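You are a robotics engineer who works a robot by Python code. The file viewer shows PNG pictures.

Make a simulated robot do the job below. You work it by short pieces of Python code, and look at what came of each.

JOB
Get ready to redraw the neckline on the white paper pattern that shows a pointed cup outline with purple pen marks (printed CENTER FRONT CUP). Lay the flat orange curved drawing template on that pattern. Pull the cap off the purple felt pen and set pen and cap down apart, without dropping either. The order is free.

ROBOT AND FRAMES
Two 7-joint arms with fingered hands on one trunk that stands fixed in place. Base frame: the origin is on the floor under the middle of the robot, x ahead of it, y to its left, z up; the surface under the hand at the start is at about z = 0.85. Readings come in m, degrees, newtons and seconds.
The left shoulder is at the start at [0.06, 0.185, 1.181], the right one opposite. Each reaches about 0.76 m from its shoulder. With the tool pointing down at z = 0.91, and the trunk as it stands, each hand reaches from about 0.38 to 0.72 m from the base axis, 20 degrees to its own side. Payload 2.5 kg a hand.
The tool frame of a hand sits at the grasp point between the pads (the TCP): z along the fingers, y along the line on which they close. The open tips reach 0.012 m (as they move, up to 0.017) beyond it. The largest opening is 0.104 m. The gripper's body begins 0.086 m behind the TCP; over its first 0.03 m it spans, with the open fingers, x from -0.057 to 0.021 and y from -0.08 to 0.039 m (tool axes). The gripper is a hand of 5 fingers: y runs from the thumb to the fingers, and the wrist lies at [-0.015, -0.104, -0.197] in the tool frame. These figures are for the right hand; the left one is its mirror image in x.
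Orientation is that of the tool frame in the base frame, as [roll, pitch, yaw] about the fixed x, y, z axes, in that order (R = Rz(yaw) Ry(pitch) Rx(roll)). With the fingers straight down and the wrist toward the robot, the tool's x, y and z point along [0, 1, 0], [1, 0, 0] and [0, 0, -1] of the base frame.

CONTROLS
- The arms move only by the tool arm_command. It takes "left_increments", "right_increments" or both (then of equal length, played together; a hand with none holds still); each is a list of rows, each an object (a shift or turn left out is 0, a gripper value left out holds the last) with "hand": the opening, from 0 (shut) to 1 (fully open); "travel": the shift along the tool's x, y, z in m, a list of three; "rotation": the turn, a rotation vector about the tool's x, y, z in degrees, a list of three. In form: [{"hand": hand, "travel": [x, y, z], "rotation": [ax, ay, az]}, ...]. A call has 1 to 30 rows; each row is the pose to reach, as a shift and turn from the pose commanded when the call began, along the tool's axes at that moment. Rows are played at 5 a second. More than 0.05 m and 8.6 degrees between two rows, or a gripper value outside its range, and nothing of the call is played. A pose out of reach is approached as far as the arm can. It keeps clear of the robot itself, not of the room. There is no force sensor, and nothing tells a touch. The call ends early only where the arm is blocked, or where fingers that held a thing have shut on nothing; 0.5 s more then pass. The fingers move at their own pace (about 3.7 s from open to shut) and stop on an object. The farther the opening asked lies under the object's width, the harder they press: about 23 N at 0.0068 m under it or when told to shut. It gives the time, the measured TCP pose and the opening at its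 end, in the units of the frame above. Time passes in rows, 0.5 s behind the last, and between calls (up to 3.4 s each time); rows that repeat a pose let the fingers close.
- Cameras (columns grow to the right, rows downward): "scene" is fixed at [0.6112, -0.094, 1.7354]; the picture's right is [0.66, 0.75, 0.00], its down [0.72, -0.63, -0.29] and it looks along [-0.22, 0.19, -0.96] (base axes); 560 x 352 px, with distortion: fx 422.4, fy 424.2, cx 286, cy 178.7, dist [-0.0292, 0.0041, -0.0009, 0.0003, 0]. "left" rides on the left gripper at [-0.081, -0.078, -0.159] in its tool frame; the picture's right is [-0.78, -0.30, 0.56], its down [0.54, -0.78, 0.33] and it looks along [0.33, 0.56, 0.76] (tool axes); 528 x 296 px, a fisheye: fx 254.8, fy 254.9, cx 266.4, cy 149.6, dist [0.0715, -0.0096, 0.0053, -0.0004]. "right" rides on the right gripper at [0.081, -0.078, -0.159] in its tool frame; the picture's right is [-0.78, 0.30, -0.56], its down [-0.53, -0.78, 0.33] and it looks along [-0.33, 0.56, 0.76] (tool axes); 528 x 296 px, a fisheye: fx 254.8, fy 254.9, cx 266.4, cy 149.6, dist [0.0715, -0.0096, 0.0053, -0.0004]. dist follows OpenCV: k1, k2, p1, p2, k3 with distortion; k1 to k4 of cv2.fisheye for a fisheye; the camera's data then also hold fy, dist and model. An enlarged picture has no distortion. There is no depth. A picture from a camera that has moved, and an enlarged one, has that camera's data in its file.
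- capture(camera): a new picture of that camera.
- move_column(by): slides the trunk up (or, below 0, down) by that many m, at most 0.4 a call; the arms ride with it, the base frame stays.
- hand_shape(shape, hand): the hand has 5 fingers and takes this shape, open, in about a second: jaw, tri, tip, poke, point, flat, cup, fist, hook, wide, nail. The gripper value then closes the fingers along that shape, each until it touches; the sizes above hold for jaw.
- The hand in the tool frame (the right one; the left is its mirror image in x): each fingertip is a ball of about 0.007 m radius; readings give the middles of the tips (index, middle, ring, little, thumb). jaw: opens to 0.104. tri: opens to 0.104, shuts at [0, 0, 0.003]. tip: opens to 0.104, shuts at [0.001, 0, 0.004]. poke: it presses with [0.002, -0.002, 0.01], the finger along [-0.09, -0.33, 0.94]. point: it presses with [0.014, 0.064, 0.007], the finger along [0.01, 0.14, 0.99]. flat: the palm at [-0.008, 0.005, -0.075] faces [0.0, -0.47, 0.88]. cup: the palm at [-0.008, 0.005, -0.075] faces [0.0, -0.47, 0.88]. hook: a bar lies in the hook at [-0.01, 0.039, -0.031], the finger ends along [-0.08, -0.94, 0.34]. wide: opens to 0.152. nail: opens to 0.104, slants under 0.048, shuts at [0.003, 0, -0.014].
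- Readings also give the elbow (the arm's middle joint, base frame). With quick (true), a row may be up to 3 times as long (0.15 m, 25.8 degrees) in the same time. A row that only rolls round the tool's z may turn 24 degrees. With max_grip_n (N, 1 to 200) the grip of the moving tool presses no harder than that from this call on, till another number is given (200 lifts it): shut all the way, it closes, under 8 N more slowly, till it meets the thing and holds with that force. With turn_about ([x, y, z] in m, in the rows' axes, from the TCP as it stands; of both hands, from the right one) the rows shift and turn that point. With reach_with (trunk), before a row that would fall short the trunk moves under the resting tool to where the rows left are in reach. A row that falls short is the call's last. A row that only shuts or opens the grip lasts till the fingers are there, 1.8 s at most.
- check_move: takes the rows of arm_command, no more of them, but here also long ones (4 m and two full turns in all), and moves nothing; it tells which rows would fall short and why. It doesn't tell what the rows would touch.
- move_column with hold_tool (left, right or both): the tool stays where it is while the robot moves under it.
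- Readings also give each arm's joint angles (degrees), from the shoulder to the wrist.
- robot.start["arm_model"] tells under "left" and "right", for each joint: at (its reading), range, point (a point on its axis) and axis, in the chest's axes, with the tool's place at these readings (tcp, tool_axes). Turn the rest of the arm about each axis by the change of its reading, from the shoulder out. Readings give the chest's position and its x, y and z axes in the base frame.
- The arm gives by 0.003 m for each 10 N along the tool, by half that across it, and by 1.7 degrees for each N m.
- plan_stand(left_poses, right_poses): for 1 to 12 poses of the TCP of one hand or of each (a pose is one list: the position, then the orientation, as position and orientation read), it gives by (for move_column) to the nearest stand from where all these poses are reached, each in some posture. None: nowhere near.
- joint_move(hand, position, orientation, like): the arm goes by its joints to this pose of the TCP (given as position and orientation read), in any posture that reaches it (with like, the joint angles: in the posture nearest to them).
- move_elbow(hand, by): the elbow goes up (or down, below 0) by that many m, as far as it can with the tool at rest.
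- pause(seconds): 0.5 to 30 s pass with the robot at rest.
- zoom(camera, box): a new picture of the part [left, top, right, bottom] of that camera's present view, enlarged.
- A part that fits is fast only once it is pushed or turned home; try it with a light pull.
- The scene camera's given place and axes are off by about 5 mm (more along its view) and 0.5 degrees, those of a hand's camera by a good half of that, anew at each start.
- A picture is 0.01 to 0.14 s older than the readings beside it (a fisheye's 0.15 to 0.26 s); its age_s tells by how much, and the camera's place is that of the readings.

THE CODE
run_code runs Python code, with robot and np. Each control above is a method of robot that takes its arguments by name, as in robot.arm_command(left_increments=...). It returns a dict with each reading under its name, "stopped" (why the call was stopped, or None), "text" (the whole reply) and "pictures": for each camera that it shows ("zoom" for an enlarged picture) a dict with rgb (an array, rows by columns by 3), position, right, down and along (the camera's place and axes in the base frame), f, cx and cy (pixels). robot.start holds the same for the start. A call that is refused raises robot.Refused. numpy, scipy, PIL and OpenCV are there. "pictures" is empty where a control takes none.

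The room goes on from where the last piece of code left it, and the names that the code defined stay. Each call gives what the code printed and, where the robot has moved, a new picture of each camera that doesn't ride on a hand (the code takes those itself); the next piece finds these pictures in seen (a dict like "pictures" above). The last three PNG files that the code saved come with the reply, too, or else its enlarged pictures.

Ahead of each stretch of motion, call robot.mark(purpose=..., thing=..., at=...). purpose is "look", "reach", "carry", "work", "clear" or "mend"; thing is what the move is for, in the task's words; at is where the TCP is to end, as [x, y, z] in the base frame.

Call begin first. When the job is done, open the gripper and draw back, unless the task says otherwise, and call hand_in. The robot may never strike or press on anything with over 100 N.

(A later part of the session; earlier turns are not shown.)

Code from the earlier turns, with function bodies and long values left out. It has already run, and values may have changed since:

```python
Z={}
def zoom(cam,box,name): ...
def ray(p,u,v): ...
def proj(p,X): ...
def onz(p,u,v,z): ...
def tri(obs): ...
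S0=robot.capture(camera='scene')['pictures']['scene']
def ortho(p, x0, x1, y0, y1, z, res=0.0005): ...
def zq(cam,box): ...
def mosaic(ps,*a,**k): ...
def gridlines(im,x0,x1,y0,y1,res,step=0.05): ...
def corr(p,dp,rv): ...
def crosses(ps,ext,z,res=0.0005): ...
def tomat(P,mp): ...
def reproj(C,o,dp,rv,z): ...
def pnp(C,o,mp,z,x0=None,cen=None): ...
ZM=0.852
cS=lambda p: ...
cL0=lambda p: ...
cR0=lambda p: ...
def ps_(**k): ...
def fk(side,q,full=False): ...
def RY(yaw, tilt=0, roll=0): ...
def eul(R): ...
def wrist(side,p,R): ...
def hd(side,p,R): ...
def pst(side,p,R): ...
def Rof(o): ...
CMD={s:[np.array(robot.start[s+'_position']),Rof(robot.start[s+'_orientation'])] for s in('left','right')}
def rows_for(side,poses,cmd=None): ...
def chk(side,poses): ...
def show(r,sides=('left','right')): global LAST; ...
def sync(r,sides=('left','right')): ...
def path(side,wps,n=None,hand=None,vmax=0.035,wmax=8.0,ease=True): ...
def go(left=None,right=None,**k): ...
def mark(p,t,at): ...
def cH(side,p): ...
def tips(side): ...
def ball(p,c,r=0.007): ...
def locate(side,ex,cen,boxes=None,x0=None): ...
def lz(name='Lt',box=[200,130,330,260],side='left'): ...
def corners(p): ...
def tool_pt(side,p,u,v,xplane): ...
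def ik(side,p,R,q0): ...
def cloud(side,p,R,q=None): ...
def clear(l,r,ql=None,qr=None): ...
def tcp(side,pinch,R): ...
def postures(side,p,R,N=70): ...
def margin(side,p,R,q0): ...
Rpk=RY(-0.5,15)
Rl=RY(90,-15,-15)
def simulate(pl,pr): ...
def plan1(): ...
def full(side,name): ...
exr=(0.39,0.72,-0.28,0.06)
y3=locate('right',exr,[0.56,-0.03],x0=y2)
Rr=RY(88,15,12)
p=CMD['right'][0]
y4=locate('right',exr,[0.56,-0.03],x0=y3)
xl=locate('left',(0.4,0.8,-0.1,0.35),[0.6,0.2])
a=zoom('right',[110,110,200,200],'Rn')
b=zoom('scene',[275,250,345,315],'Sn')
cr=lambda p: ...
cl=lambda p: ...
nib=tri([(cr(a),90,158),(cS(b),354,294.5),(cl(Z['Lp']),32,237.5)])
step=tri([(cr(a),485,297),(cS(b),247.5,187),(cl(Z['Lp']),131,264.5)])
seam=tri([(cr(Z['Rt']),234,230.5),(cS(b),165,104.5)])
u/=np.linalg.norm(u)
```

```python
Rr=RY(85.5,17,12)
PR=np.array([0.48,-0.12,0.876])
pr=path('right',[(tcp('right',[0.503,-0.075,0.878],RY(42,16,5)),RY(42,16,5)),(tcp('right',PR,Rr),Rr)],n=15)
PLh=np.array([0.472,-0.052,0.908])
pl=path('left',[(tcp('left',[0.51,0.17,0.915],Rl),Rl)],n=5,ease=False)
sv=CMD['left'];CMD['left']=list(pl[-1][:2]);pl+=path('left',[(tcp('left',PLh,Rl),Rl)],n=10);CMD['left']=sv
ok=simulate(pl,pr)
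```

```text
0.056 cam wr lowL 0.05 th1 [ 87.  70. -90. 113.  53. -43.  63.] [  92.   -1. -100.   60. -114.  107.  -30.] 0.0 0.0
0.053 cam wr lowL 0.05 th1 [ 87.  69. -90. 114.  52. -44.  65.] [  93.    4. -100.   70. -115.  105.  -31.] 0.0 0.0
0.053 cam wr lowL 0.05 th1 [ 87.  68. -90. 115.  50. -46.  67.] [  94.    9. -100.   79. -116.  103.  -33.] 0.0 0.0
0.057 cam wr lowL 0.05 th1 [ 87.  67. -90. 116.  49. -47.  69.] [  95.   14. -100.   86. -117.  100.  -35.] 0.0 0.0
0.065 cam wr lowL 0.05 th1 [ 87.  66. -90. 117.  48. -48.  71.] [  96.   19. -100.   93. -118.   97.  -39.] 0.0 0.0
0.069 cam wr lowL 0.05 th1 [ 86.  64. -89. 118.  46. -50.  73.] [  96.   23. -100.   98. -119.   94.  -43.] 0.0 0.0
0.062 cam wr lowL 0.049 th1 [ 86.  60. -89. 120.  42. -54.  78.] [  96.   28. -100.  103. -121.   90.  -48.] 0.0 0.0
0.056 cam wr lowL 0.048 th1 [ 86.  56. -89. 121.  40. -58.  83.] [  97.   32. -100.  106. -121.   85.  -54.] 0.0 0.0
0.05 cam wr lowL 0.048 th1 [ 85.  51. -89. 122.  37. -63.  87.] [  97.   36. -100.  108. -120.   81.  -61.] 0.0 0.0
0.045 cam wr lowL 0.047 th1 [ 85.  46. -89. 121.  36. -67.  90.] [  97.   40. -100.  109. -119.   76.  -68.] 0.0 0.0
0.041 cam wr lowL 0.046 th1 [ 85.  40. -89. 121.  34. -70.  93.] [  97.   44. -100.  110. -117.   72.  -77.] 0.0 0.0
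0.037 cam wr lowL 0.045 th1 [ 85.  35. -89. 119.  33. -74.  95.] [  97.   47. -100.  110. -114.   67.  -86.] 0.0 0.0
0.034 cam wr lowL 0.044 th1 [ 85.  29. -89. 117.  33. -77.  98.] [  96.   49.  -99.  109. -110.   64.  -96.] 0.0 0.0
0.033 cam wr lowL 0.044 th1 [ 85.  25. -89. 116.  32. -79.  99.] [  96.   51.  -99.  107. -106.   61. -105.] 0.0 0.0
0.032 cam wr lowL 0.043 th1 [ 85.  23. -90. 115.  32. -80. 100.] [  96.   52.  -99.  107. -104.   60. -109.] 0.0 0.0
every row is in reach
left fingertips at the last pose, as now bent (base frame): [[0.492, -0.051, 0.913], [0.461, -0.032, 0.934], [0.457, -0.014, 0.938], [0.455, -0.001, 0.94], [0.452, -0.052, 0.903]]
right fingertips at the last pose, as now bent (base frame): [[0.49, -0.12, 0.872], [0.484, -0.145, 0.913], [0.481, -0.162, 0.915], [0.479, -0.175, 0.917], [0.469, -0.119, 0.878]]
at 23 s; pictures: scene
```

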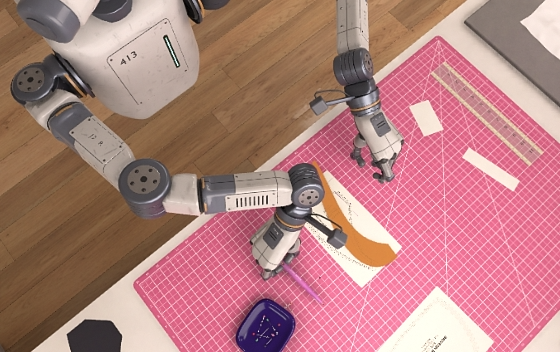

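```python
mark('carry','purple felt pen',tcp('right',PR,Rr))
r=go(left=pl,right=pr)
exc=(0.39,0.7,-0.28,0.06)
yr=locate('right',exc,[0.5,-0.08]);xl=locate('left',exc,[0.5,-0.08])
lz('Rt',[90,120,330,280],'right');lz('Lt',[200,110,370,270],'left');lz('Sn',[170,215,290,315],'scene');
```

```text
t 26.3 stopped None chest [0.0003, -0.0001, 1.0708]
left [0.4761, -0.0535, 0.8931] [164.4, 14.6, 86.1] w 0.0264 err [-0.0002 -0.0007 -0.0009] q [83.6, 23.1, -88.6, 115.0, 31.1, -80.3, 99.2] elbow [0.3143, 0.2733, 1.0415]
   tips [[-0.0018, 0.0197, -0.0138], [0.009, -0.0041, -0.0471], [0.0248, -0.0065, -0.0565], [0.0375, -0.0079, -0.0621], [-0.0031, -0.0211, -0.0154]]
right [0.4788, -0.1192, 0.8625] [-167.6, -16.7, 81.8] w 0.007 err [ 0.0012 -0.0007  0.0008] q [95.9, 51.7, -99.0, 106.6, -104.4, 60.2, -108.5] elbow [0.2434, -0.3861, 1.0819]
   tips [[0.0034, 0.01, -0.0141], [-0.0088, -0.0029, -0.0575], [-0.0252, -0.0048, -0.0621], [-0.0358, -0.0055, -0.0693], [0.0029, -0.0123, -0.0156]]
pnp [-0.0014  0.0022 -0.0035] [ 0.2281 -0.3437 -0.5727] 0.025 131 cam [ 0.4387 -0.0823  1.0472]
pnp [-0.0024  0.0028  0.0014] [ 0.0888  0.0108 -0.0935] 0.03 191 cam [ 0.3538 -0.0881  1.0459]
at 26 s; pictures: scene, Rt.png, Lt.png, Sn.png
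```

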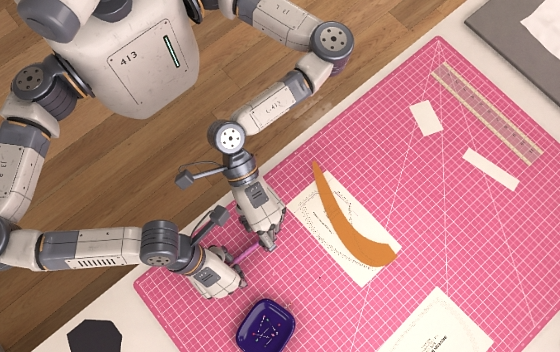

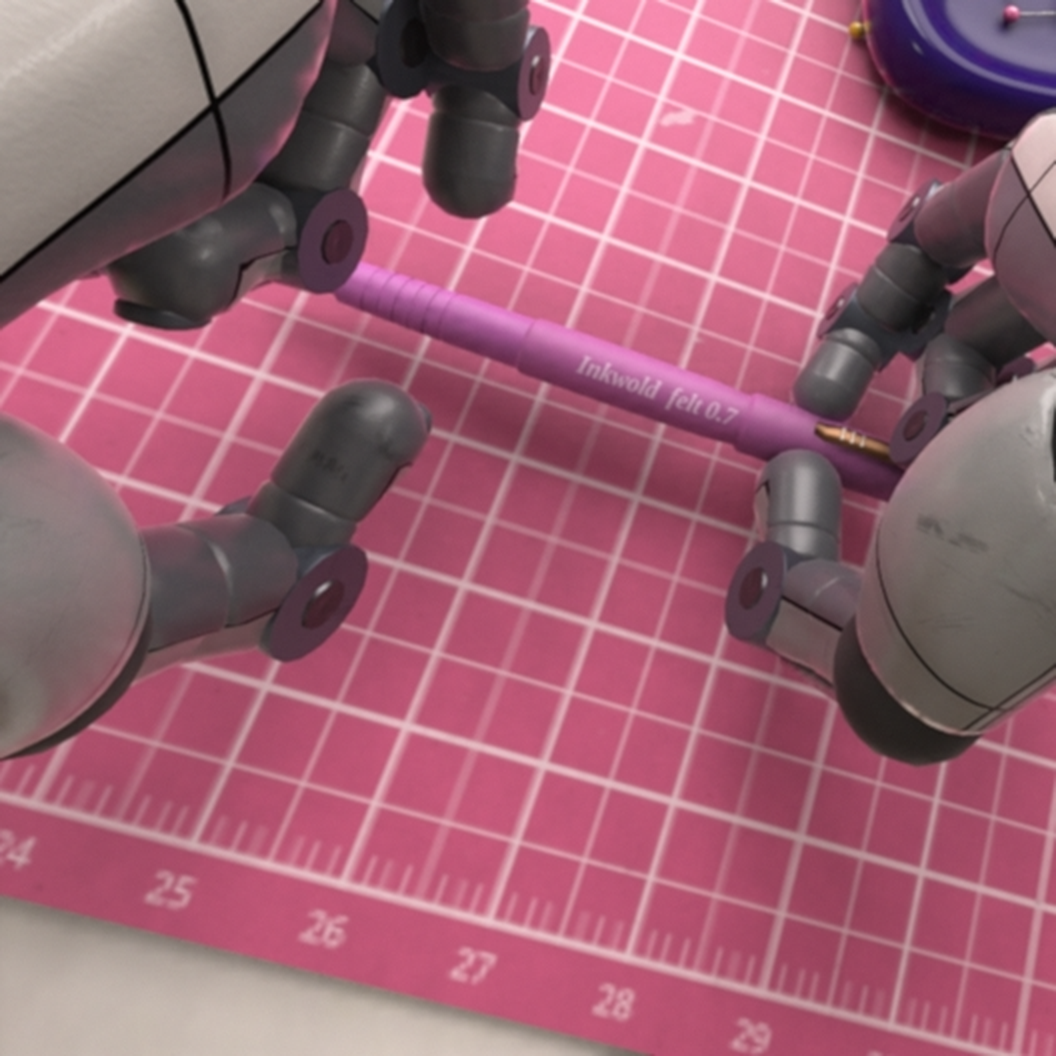

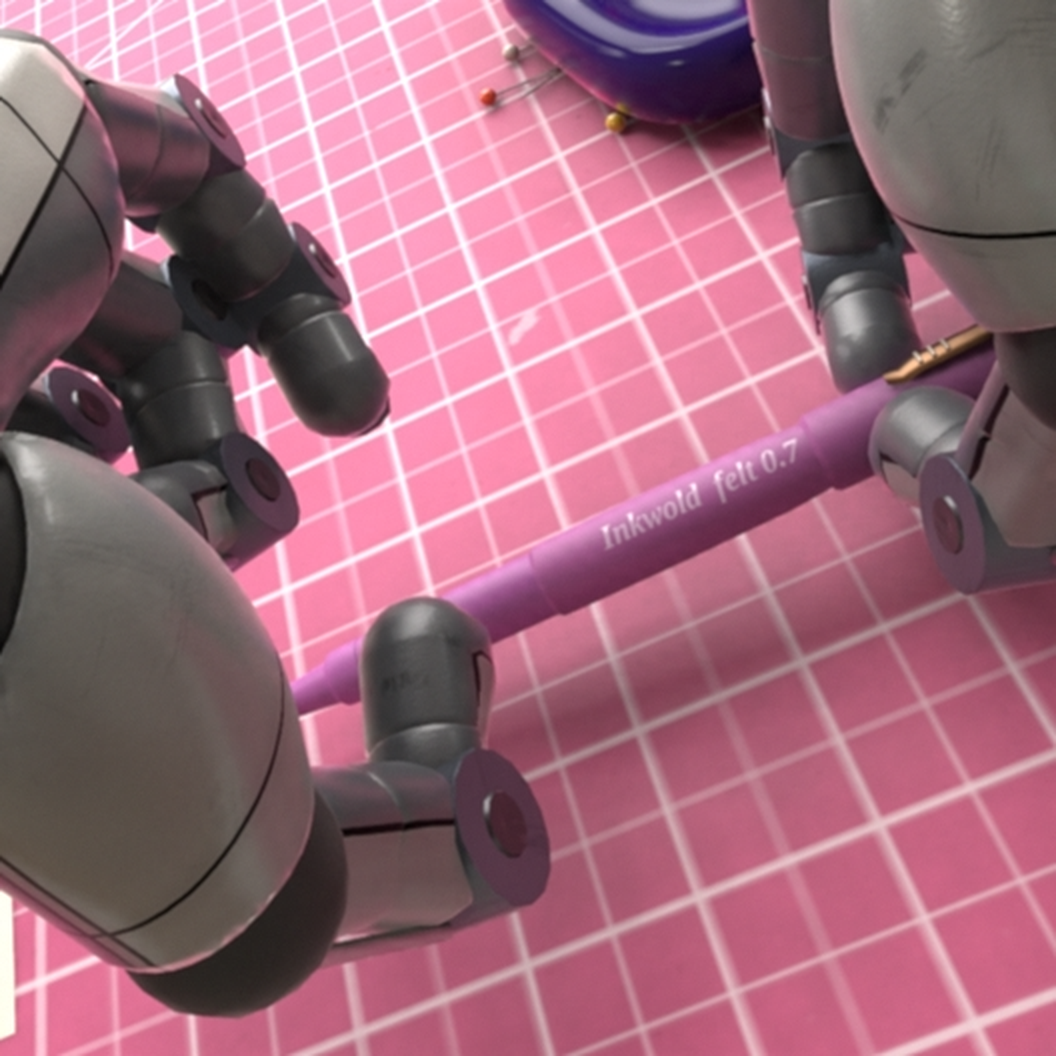

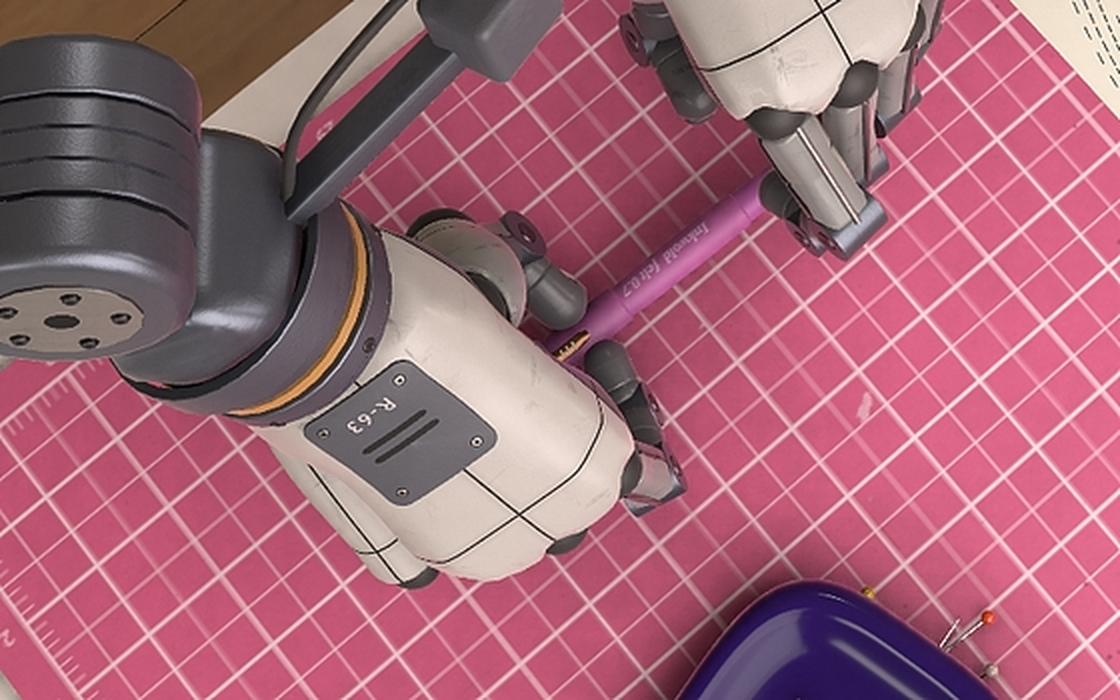

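```python
def T3(l=None,r=None,s=None):
    o=[]
    if l: o.append((corr(Z['Lt'],xl[:3],xl[3:]),l[0]/2-.25,l[1]/2-.25))
    if r: o.append((corr(Z['Rt'],yr[:3],yr[3:]),r[0]/2-.25,r[1]/2-.25))
    if s: o.append((cS(Z['Sn']),s[0]/2-.25,s[1]/2-.25))
    X,e=tri(o);print(X,e);return X
step=T3((545,583),(529,345),(738,209));seam=T3((820,451),(746,421),(616,305))
ti=T3((336,381),(470,172));tt=T3((425,661),(374,429),(692,100))
u=(step-seam)/np.linalg.norm(step-seam);print(u,(ti+tt)/2,np.linalg.norm(ti-tt),'cmd',PLh,tips('left')[[0,4]])
```

```text
[ 0.4805 -0.06    0.8683] [0.0002 0.0006 0.0007]
[ 0.4793 -0.1043  0.8716] [0.0002 0.001  0.0011]
[ 0.4922 -0.0481  0.9131] [0.0006 0.0006]
[ 0.453  -0.0496  0.9032] [0.0013 0.0015 0.0024]
[ 0.0271  0.9969 -0.0733] [ 0.4726 -0.0489  0.9082] 0.040424496698955925 cmd [ 0.472 -0.052  0.908] [[ 0.4915 -0.0516  0.9115]
 [ 0.4516 -0.0525  0.9027]]
at 26 s; pictures: none, as the robot has not moved
```

```python
Rr=RY(85.5,20,12);PR=np.array([0.48,-0.12,0.879])
PL=np.array([0.4805,-0.069,0.8735])
mark('reach','purple felt pen',tcp('left',PL,Rl))
pl=path('left',[(tcp('left',PL,Rl),Rl)],n=5);pr=path('right',[(tcp('right',PR,Rr),Rr)],n=5)
print(clear(pl[-1],pr[-1]))
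r=go(left=pl,right=pr)
def look():
    global yr,xl
    yr=locate('right',exc,[0.5,-0.08],x0=yr);xl=locate('left',exc,[0.5,-0.08],x0=xl)
    lz('Rt',[130,120,330,280],'right');lz('Lt',[200,110,370,270],'left');lz('Sn',[195,225,275,290],'scene')
look()
```

```text
(np.float64(0.03), 'cam', 'wr', 'lowL', np.float64(0.009), 'th1')
t 27.6 stopped None chest [0.0003, -0.0001, 1.0711]
left [0.484, -0.0703, 0.8596] [164.5, 14.6, 86.0] w 0.0264 err [-0.0008 -0.0005  0.0001] q [80.5, 19.3, -92.5, 109.4, 26.2, -77.0, 101.5] elbow [0.3191, 0.2552, 1.0278]
   tips [[-0.0018, 0.0197, -0.0138], [0.009, -0.0041, -0.0471], [0.0248, -0.0065, -0.0565], [0.0375, -0.0079, -0.0621], [-0.0031, -0.0211, -0.0154]]
right [0.4773, -0.1178, 0.8628] [-167.2, -19.2, 81.3] w 0.007 err [-0.0004 -0.0001 -0.0019] q [95.2, 53.3, -98.3, 107.2, -103.5, 58.1, -108.5] elbow [0.2355, -0.3864, 1.0842]
   tips [[0.0034, 0.01, -0.0141], [-0.0088, -0.0029, -0.0575], [-0.0252, -0.0048, -0.0621], [-0.0358, -0.0055, -0.0693], [0.0029, -0.0123, -0.0156]]
pnp [ 0.0005 -0.0001 -0.0029] [ 0.2201 -0.0879 -0.341 ] 0.029 121 cam [ 0.438  -0.091   1.0513]
pnp [-0.0034  0.0025  0.0044] [ 0.1007  0.0343 -0.1231] 0.026 140 cam [ 0.3614 -0.105   1.0131]
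at 28 s; pictures: scene, Rt.png, Lt.png, Sn.png
```

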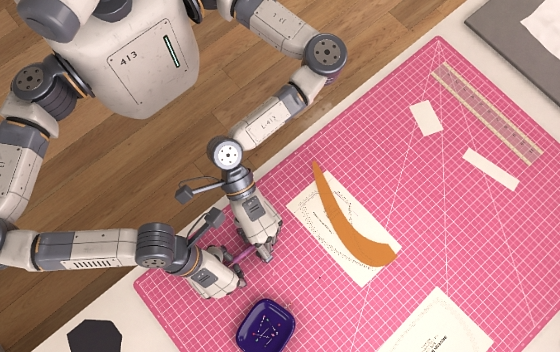

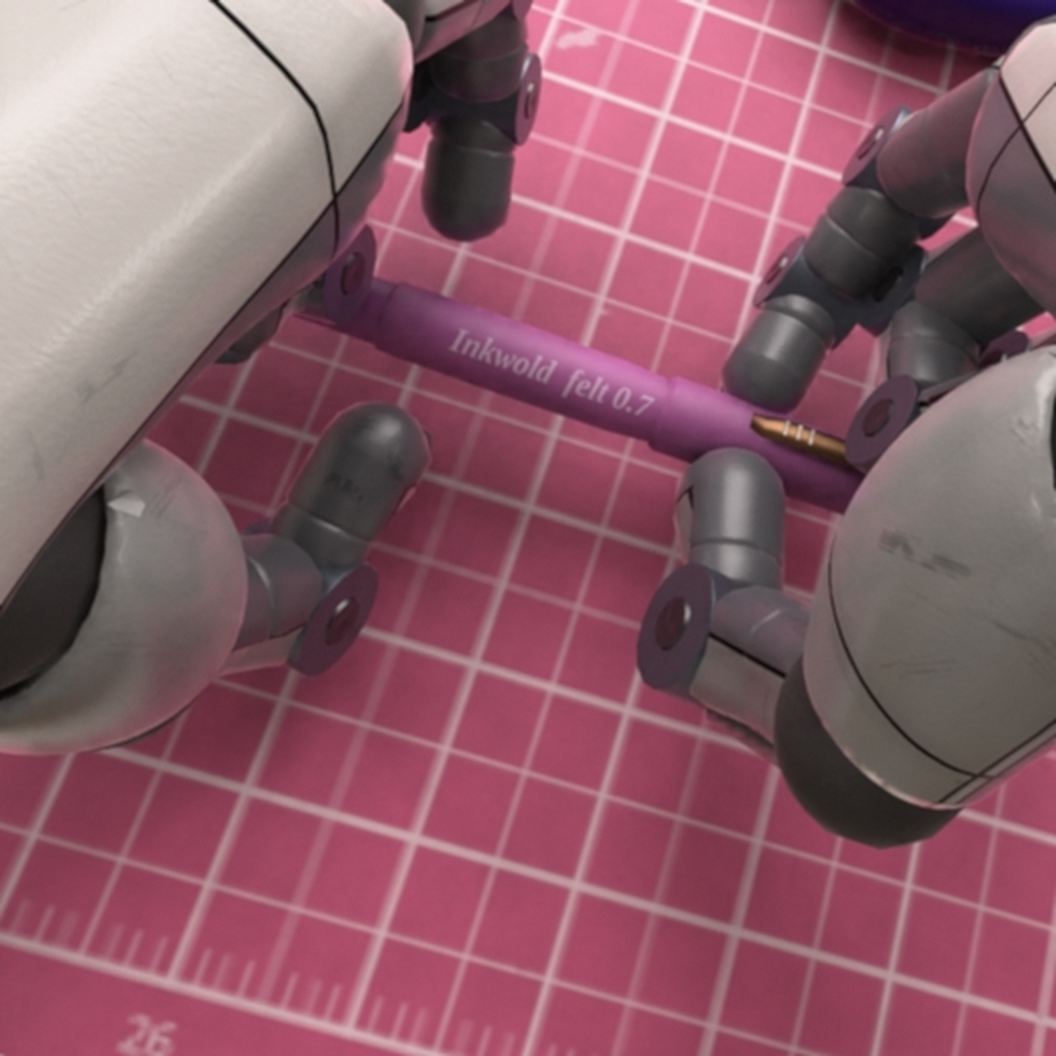

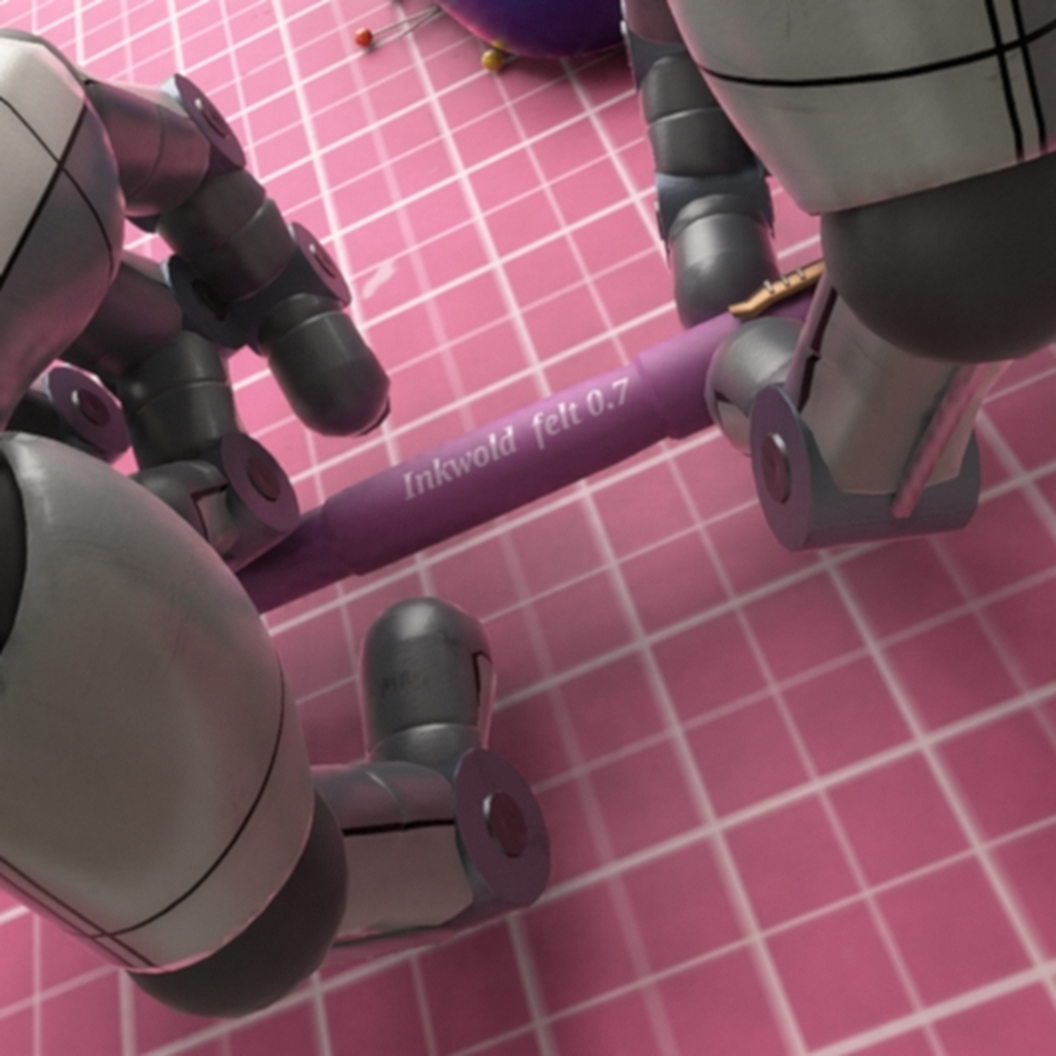

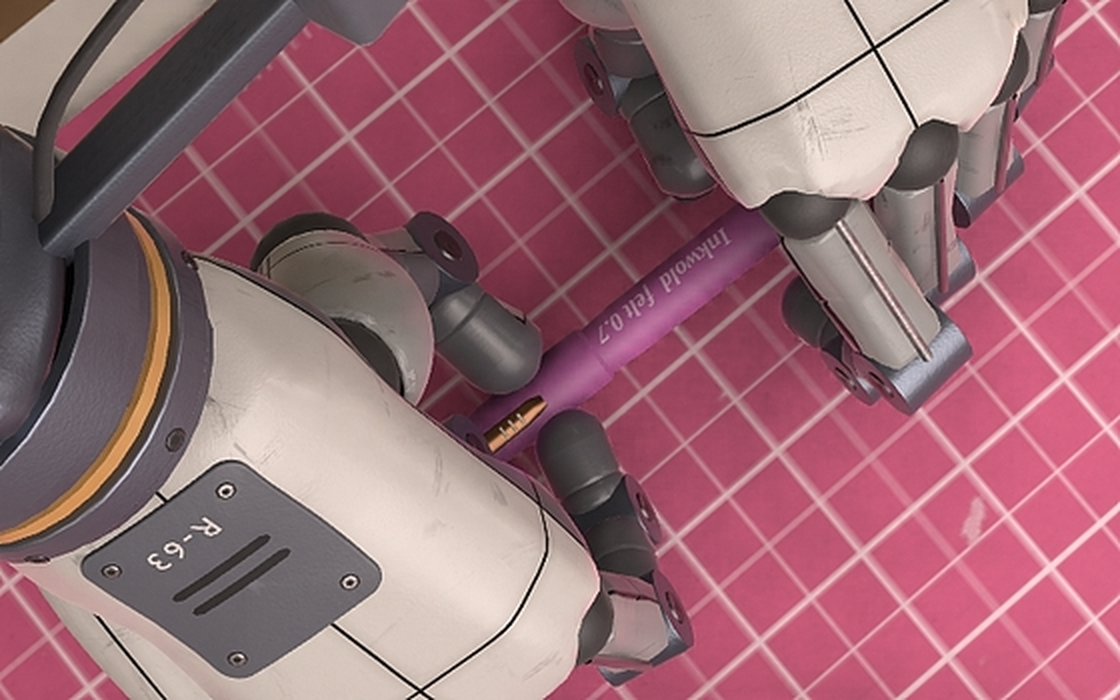

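```python
step=T3((340,536),(389,315));seam=T3((655,396),(662,411),(598,354))
ti=T3((336,381),(466,197));tt=T3((425,661),(377,454),(683,160))
u=(step-seam)/np.linalg.norm(step-seam);m=(ti+tt)/2;c=seam+u*((m-seam)@u)
print(u,m,'pen-mid',c-m,Rl.T@(c-m),'from step',(m-step)@u)
ri=T3((724,287),(766,368),(574,446));rt=T3((767,374),(729,498),(503,354));m=(ri+rt)/2;c=seam+u*((m-seam)@u);print(Rr.T@(c-m),np.linalg.norm(ri-rt))
```

```text
[ 0.48   -0.0597  0.8736] [0.0001 0.0001]
[ 0.479  -0.1036  0.8738] [0.0002 0.0003 0.0003]
[ 0.4998 -0.0653  0.8798] [0.0004 0.0004]
[ 0.4603 -0.0662  0.8698] [0.0008 0.0009 0.0017]
[ 0.0236  0.9997 -0.0045] [ 0.4801 -0.0657  0.8748] pen-mid [-0.0002 -0.     -0.0013] [ 0.0003 -0.0005  0.0011] from step -0.006065472152298765
[ 0.4898 -0.1175  0.8752] [0.0002 0.0003 0.0002]
[ 0.4684 -0.1164  0.8814] [0.0003 0.0006 0.0004]
[-0.0016  0.0005  0.0042] 0.02235764325919191
at 28 s; pictures: none, as the robot has not moved
```

```python
r=go(left=[(CMD['left'][0],Rl,0.0)],max_grip_n=10)
look()
```

```text
t 29.5 stopped None chest [0.0003, -0.0001, 1.0711]
left [0.4842, -0.0699, 0.86] [164.5, 14.6, 86.1] w 0.0044 err [-0.0006 -0.0001  0.0005] q [80.6, 19.4, -92.5, 109.4, 26.3, -77.0, 101.5] elbow [0.32, 0.2581, 1.0278]
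   tips [[-0.0043, 0.0067, -0.013], [0.0091, -0.0045, -0.0518], [0.0243, -0.0074, -0.0594], [0.035, -0.0083, -0.0657], [-0.0027, -0.0129, -0.0148]]
pnp [ 0.0004 -0.0001 -0.003 ] [ 0.2244 -0.0892 -0.3022] 0.025 119 cam [ 0.4379 -0.091   1.0512]
pnp [-0.0033  0.0014  0.0028] [ 0.1007  0.0283 -0.1468] 0.027 132 cam [ 0.3616 -0.1058  1.0118]
at 30 s; pictures: scene, Rt.png, Lt.png, Sn.png
```

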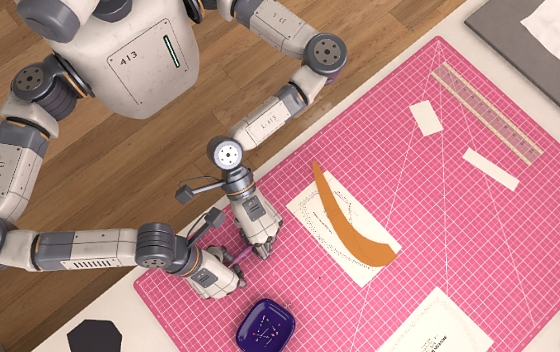

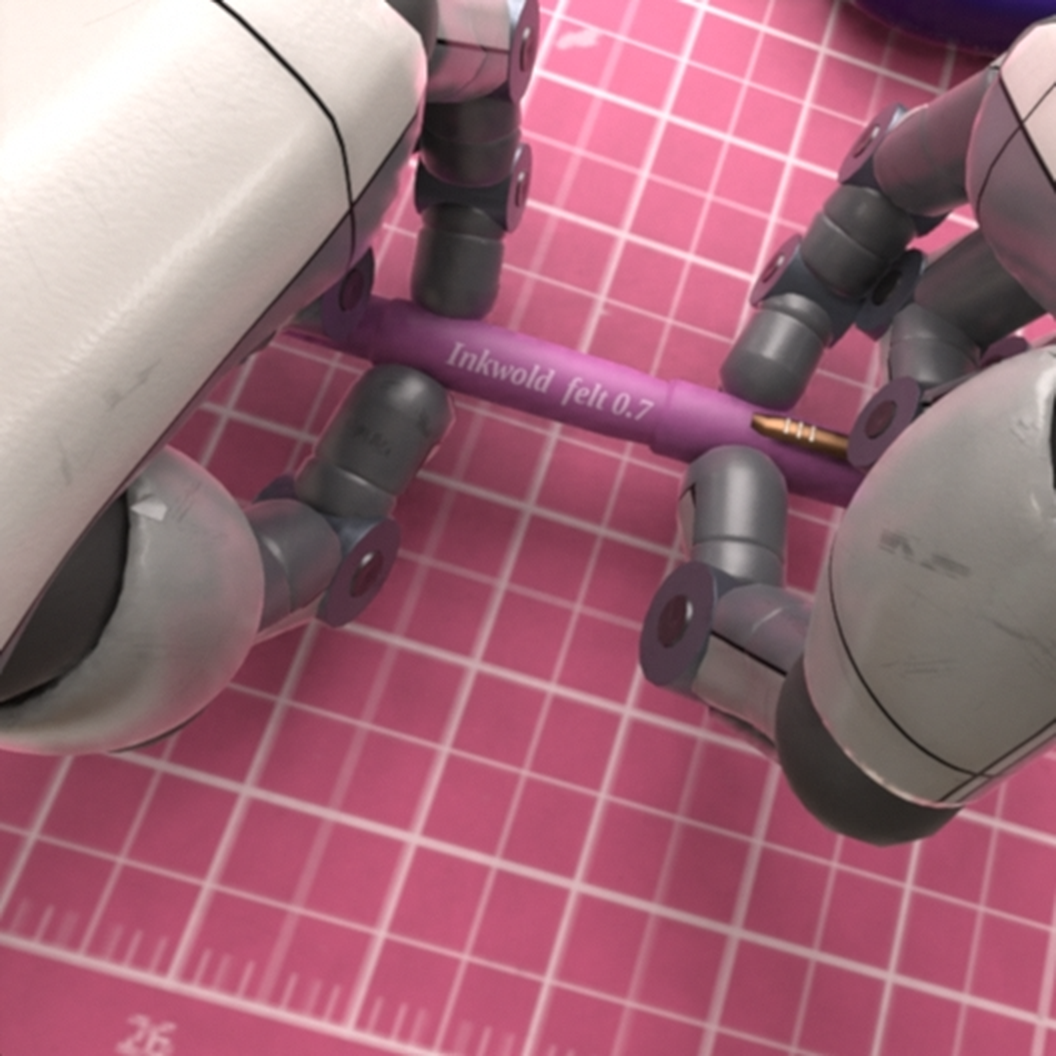

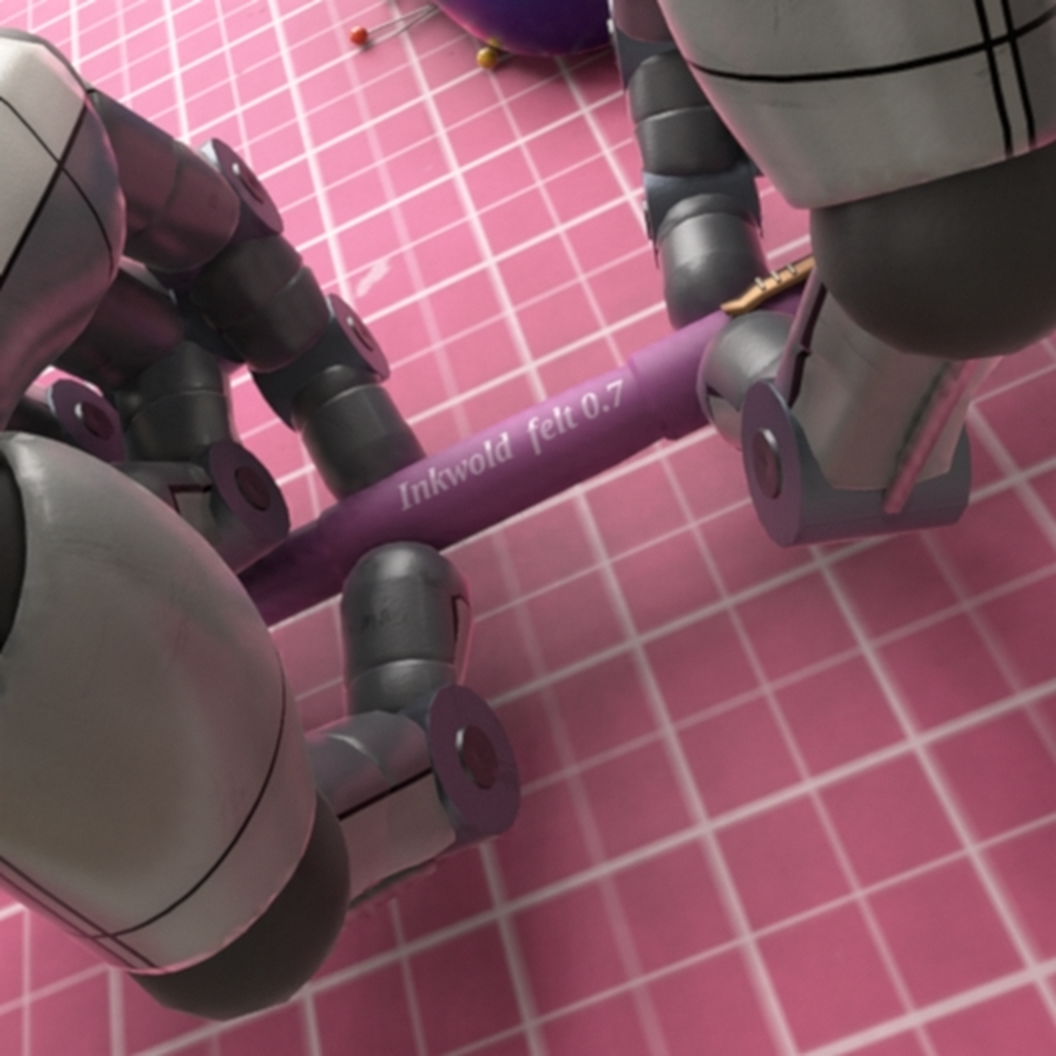

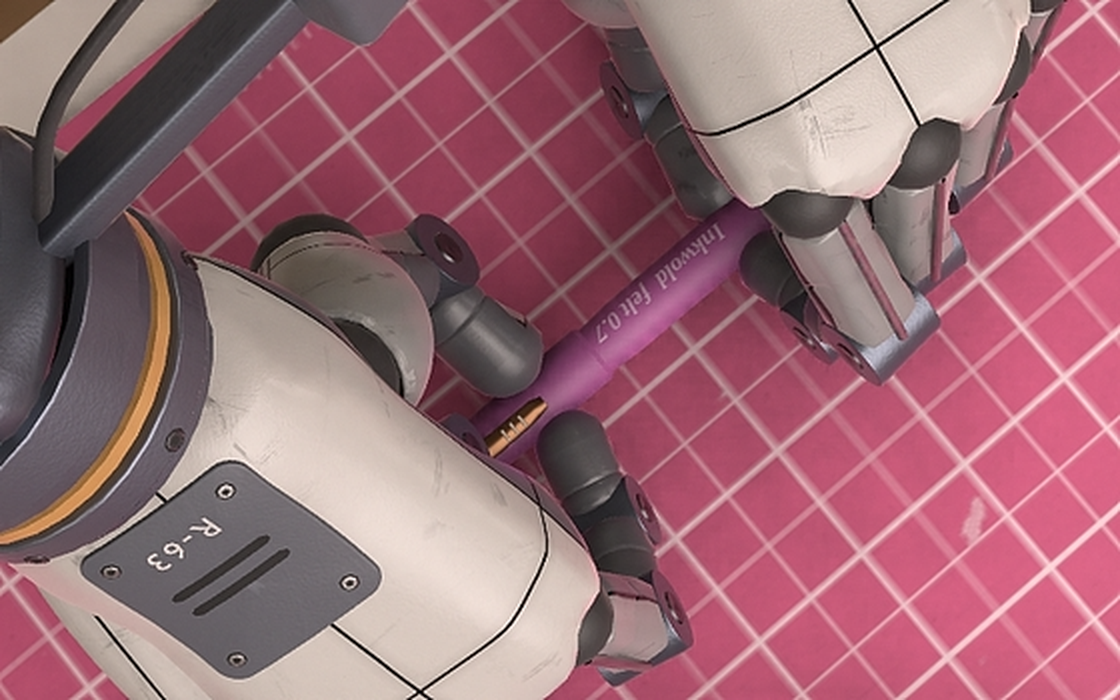

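```python
ax=np.array([-0.015,1.0,0.0])
mark('work','cap of the purple felt pen',CMD['right'][0]-0.045*ax)
l0,r0=CMD['left'][0].copy(),CMD['right'][0].copy()
r=go(left=[(l0+ax*d,Rl,0.0) for d in(0.0005,0.0015,0.003,0.005)],right=[(r0-ax*d,Rr,0.0) for d in(0.0005,0.002,0.004,0.007)],max_grip_n=15)
look()
```

```text
t 30.7 stopped None chest [0.0003, -0.0001, 1.0711]
left [0.4839, -0.0652, 0.8606] [164.5, 14.6, 86.1] w 0.0036 err [-0.0008 -0.0004  0.0011] q [80.5, 20.5, -92.5, 110.2, 26.2, -76.8, 101.3] elbow [0.3176, 0.2605, 1.0259]
   tips [[-0.0043, 0.0067, -0.013], [0.0084, -0.0023, -0.0589], [0.025, -0.0053, -0.066], [0.0375, -0.0055, -0.0701], [-0.0034, -0.0129, -0.0161]]
right [0.4781, -0.125, 0.8642] [-167.2, -19.2, 81.3] w 0.006 err [ 0.0003 -0.0003 -0.0005] q [95.1, 54.5, -98.2, 107.0, -102.9, 57.9, -110.0] elbow [0.2359, -0.3938, 1.0849]
   tips [[0.0042, 0.0091, -0.013], [-0.0079, -0.0025, -0.0591], [-0.0261, -0.0045, -0.0652], [-0.0374, -0.0048, -0.0692], [0.0029, -0.0123, -0.0156]]
pnp [ 0.0006  0.0042 -0.0024] [ 0.1304  0.0121 -0.3198] 0.022 128 cam [ 0.4389 -0.0964  1.0512]
pnp [-0.0022  0.0008  0.0013] [ 0.1226  0.0359 -0.1029] 0.028 135 cam [ 0.362  -0.1016  1.0113]
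at 31 s; pictures: scene, Rt.png, Lt.png, Sn.png
```

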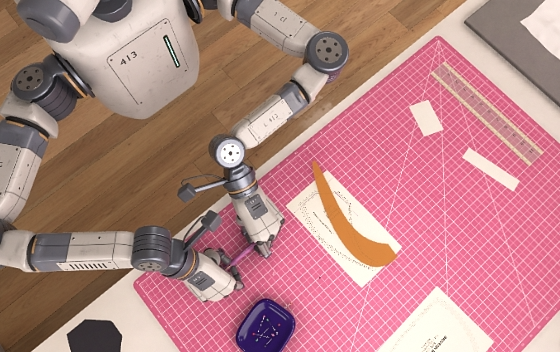

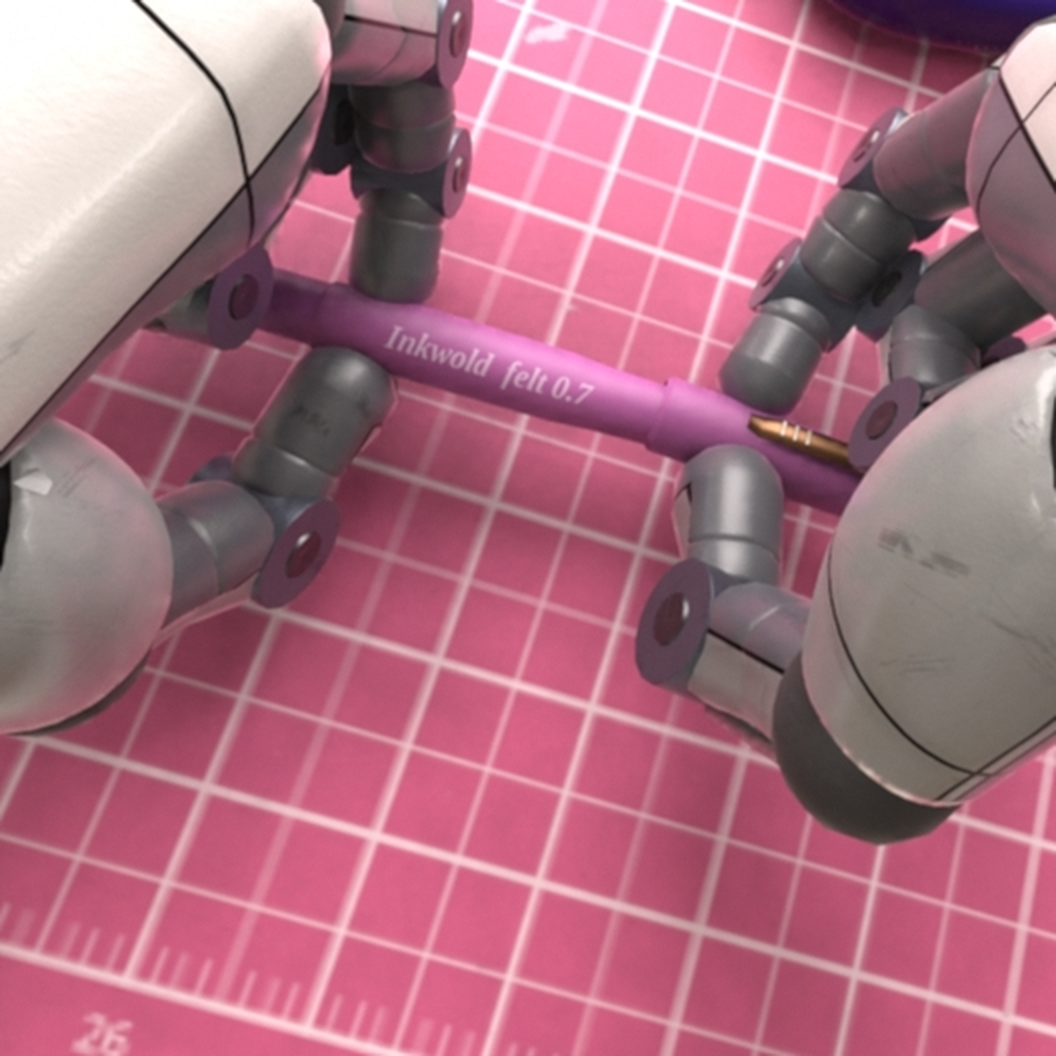

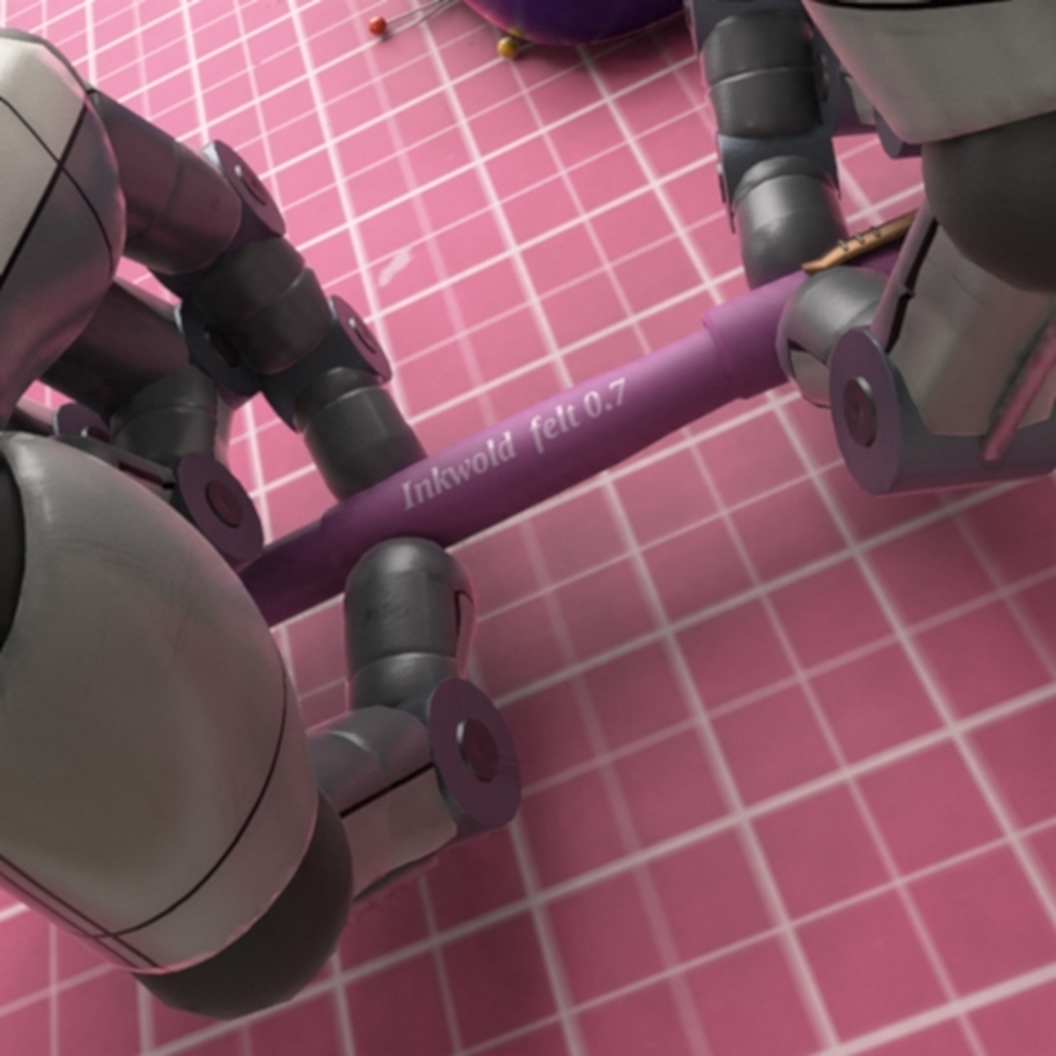

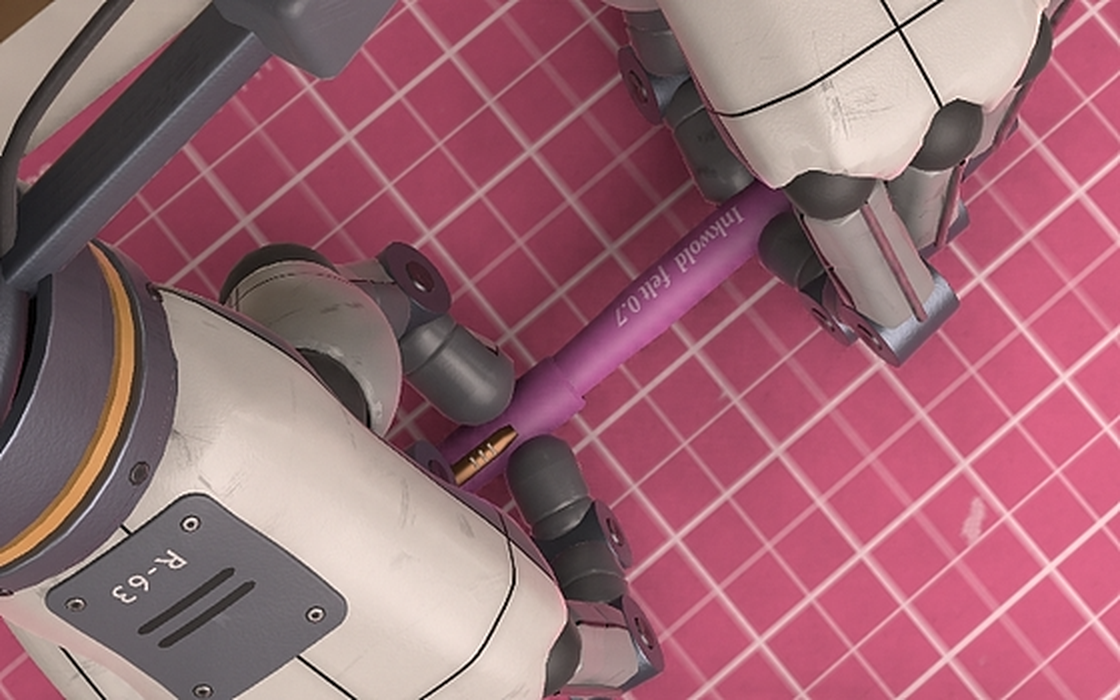

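```python
print('mat corner',onz(cS(S0),133,284,ZM))
PL=PL+0.005*ax;PR=PR-0.007*ax
dl=[0.003,0.008,0.013,0.017,0.019,0.02,0.02];dr=[0.005,0.014,0.027,0.042,0.057,0.068,0.073];fr=[0,0,0,0.1,0.45,0.8,1]
pl=[];pr=[]
for a_,b_,f in zip(dl,dr,fr):
    A=RY(90,-15,-15+13*f);B=RY(85.5,20-1*f,12-12*f)
    pl.append((tcp('left',PL+a_*ax-[0,0,0.005*f],A),A));pr.append((tcp('right',PR-b_*ax-[0,0,0.008*f],B),B))
mark('work','cap of the purple felt pen',pr[-1][0])
if simulate(pl,pr):
    r=go(left=pl,right=pr)
    PL=PL+dl[-1]*ax-[0,0,0.005];PR=PR-dr[-1]*ax-[0,0,0.008];Rl=A;Rr=B
    yr=locate('right',exc,[0.5,-0.15],x0=yr);xl=locate('left',exc,[0.5,-0.08],x0=xl)
    lz('Rt',[100,120,330,290],'right');lz('Lt',[200,80,420,270],'left');lz('Sn',[170,215,290,310],'scene')
```

```text
mat corner [ 0.375  -0.3007  0.852 ]
0.046 cam wr lowL 0.009 th1 [ 80.  21. -93. 111.  26. -77. 101.] [  95.   55.  -98.  107. -102.   58. -111.] 0.0 0.0
0.05 cam cam lowL 0.009 th1 [ 81.  22. -93. 111.  26. -76. 101.] [  95.   57.  -98.  107. -102.   57. -113.] 0.0 0.0
0.056 cam cam lowL 0.009 th1 [ 81.  23. -93. 112.  26. -76. 101.] [  95.   59.  -98.  106. -100.   57. -116.] 0.0 0.0
0.056 cam cam lowL 0.009 th1 [ 81.  24. -92. 112.  28. -75. 100.] [  95.   61.  -98.  107. -101.   56. -118.] 0.0 0.0
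0.044 cam cam lowL 0.008 th1 [ 81.  24. -91. 110.  35. -74.  97.] [  94.   65.  -99.  110. -105.   52. -118.] 0.0 0.0
0.038 cam cam lowL 0.008 th1 [ 82.  24. -89. 107.  41. -73.  94.] [  93.   68.  -99.  112. -111.   49. -117.] 0.0 0.0
0.037 cam cam lowL 0.007 th1 [ 82.  24. -88. 106.  45. -73.  92.] [  92.   70.  -99.  114. -115.   47. -115.] 0.0 0.0
every row is in reach
left fingertips at the last pose, as now bent (base frame): [[0.488, -0.046, 0.867], [0.477, -0.021, 0.908], [0.474, -0.004, 0.911], [0.474, 0.009, 0.911], [0.468, -0.044, 0.869]]
right fingertips at the last pose, as now bent (base frame): [[0.491, -0.2, 0.869], [0.477, -0.225, 0.909], [0.474, -0.243, 0.909], [0.472, -0.256, 0.91], [0.469, -0.199, 0.871]]
t 32.5 stopped None chest [0.0003, -0.0001, 1.0711]
left [0.4819, -0.0453, 0.8537] [177.8, 15.0, 89.6] w 0.0036 err [ 0.0008 -0.0005 -0.0002] q [81.7, 23.6, -87.8, 105.6, 44.1, -73.7, 92.1] elbow [0.3094, 0.2729, 1.0336]
   tips [[-0.0043, 0.0067, -0.013], [0.0084, -0.0023, -0.0589], [0.0251, -0.0031, -0.0659], [0.0375, -0.0055, -0.0701], [-0.0032, -0.0132, -0.015]]
right [0.4808, -0.1992, 0.855] [-179.8, -19.1, 85.4] w 0.006 err [-0.001  -0.001  -0.0015] q [91.1, 70.1, -98.5, 113.5, -114.4, 47.0, -115.8] elbow [0.1675, -0.4296, 1.0714]
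   tips [[0.0042, 0.0091, -0.013], [-0.0079, -0.0025, -0.0591], [-0.0261, -0.0045, -0.0652], [-0.0374, -0.0048, -0.0692], [0.0029, -0.0123, -0.0156]]
pnp [-0.0016  0.0023 -0.0031] [ 0.0873 -0.0583 -0.2728] 0.033 242 cam [ 0.4037 -0.1658  1.0303]
pnp [-0.0026  0.0007  0.0018] [ 0.1021 -0.2471 -0.0313] 0.033 198 cam [ 0.3952 -0.0816  1.0287]
at 33 s; pictures: scene, Rt.png, Lt.png, Sn.png
```

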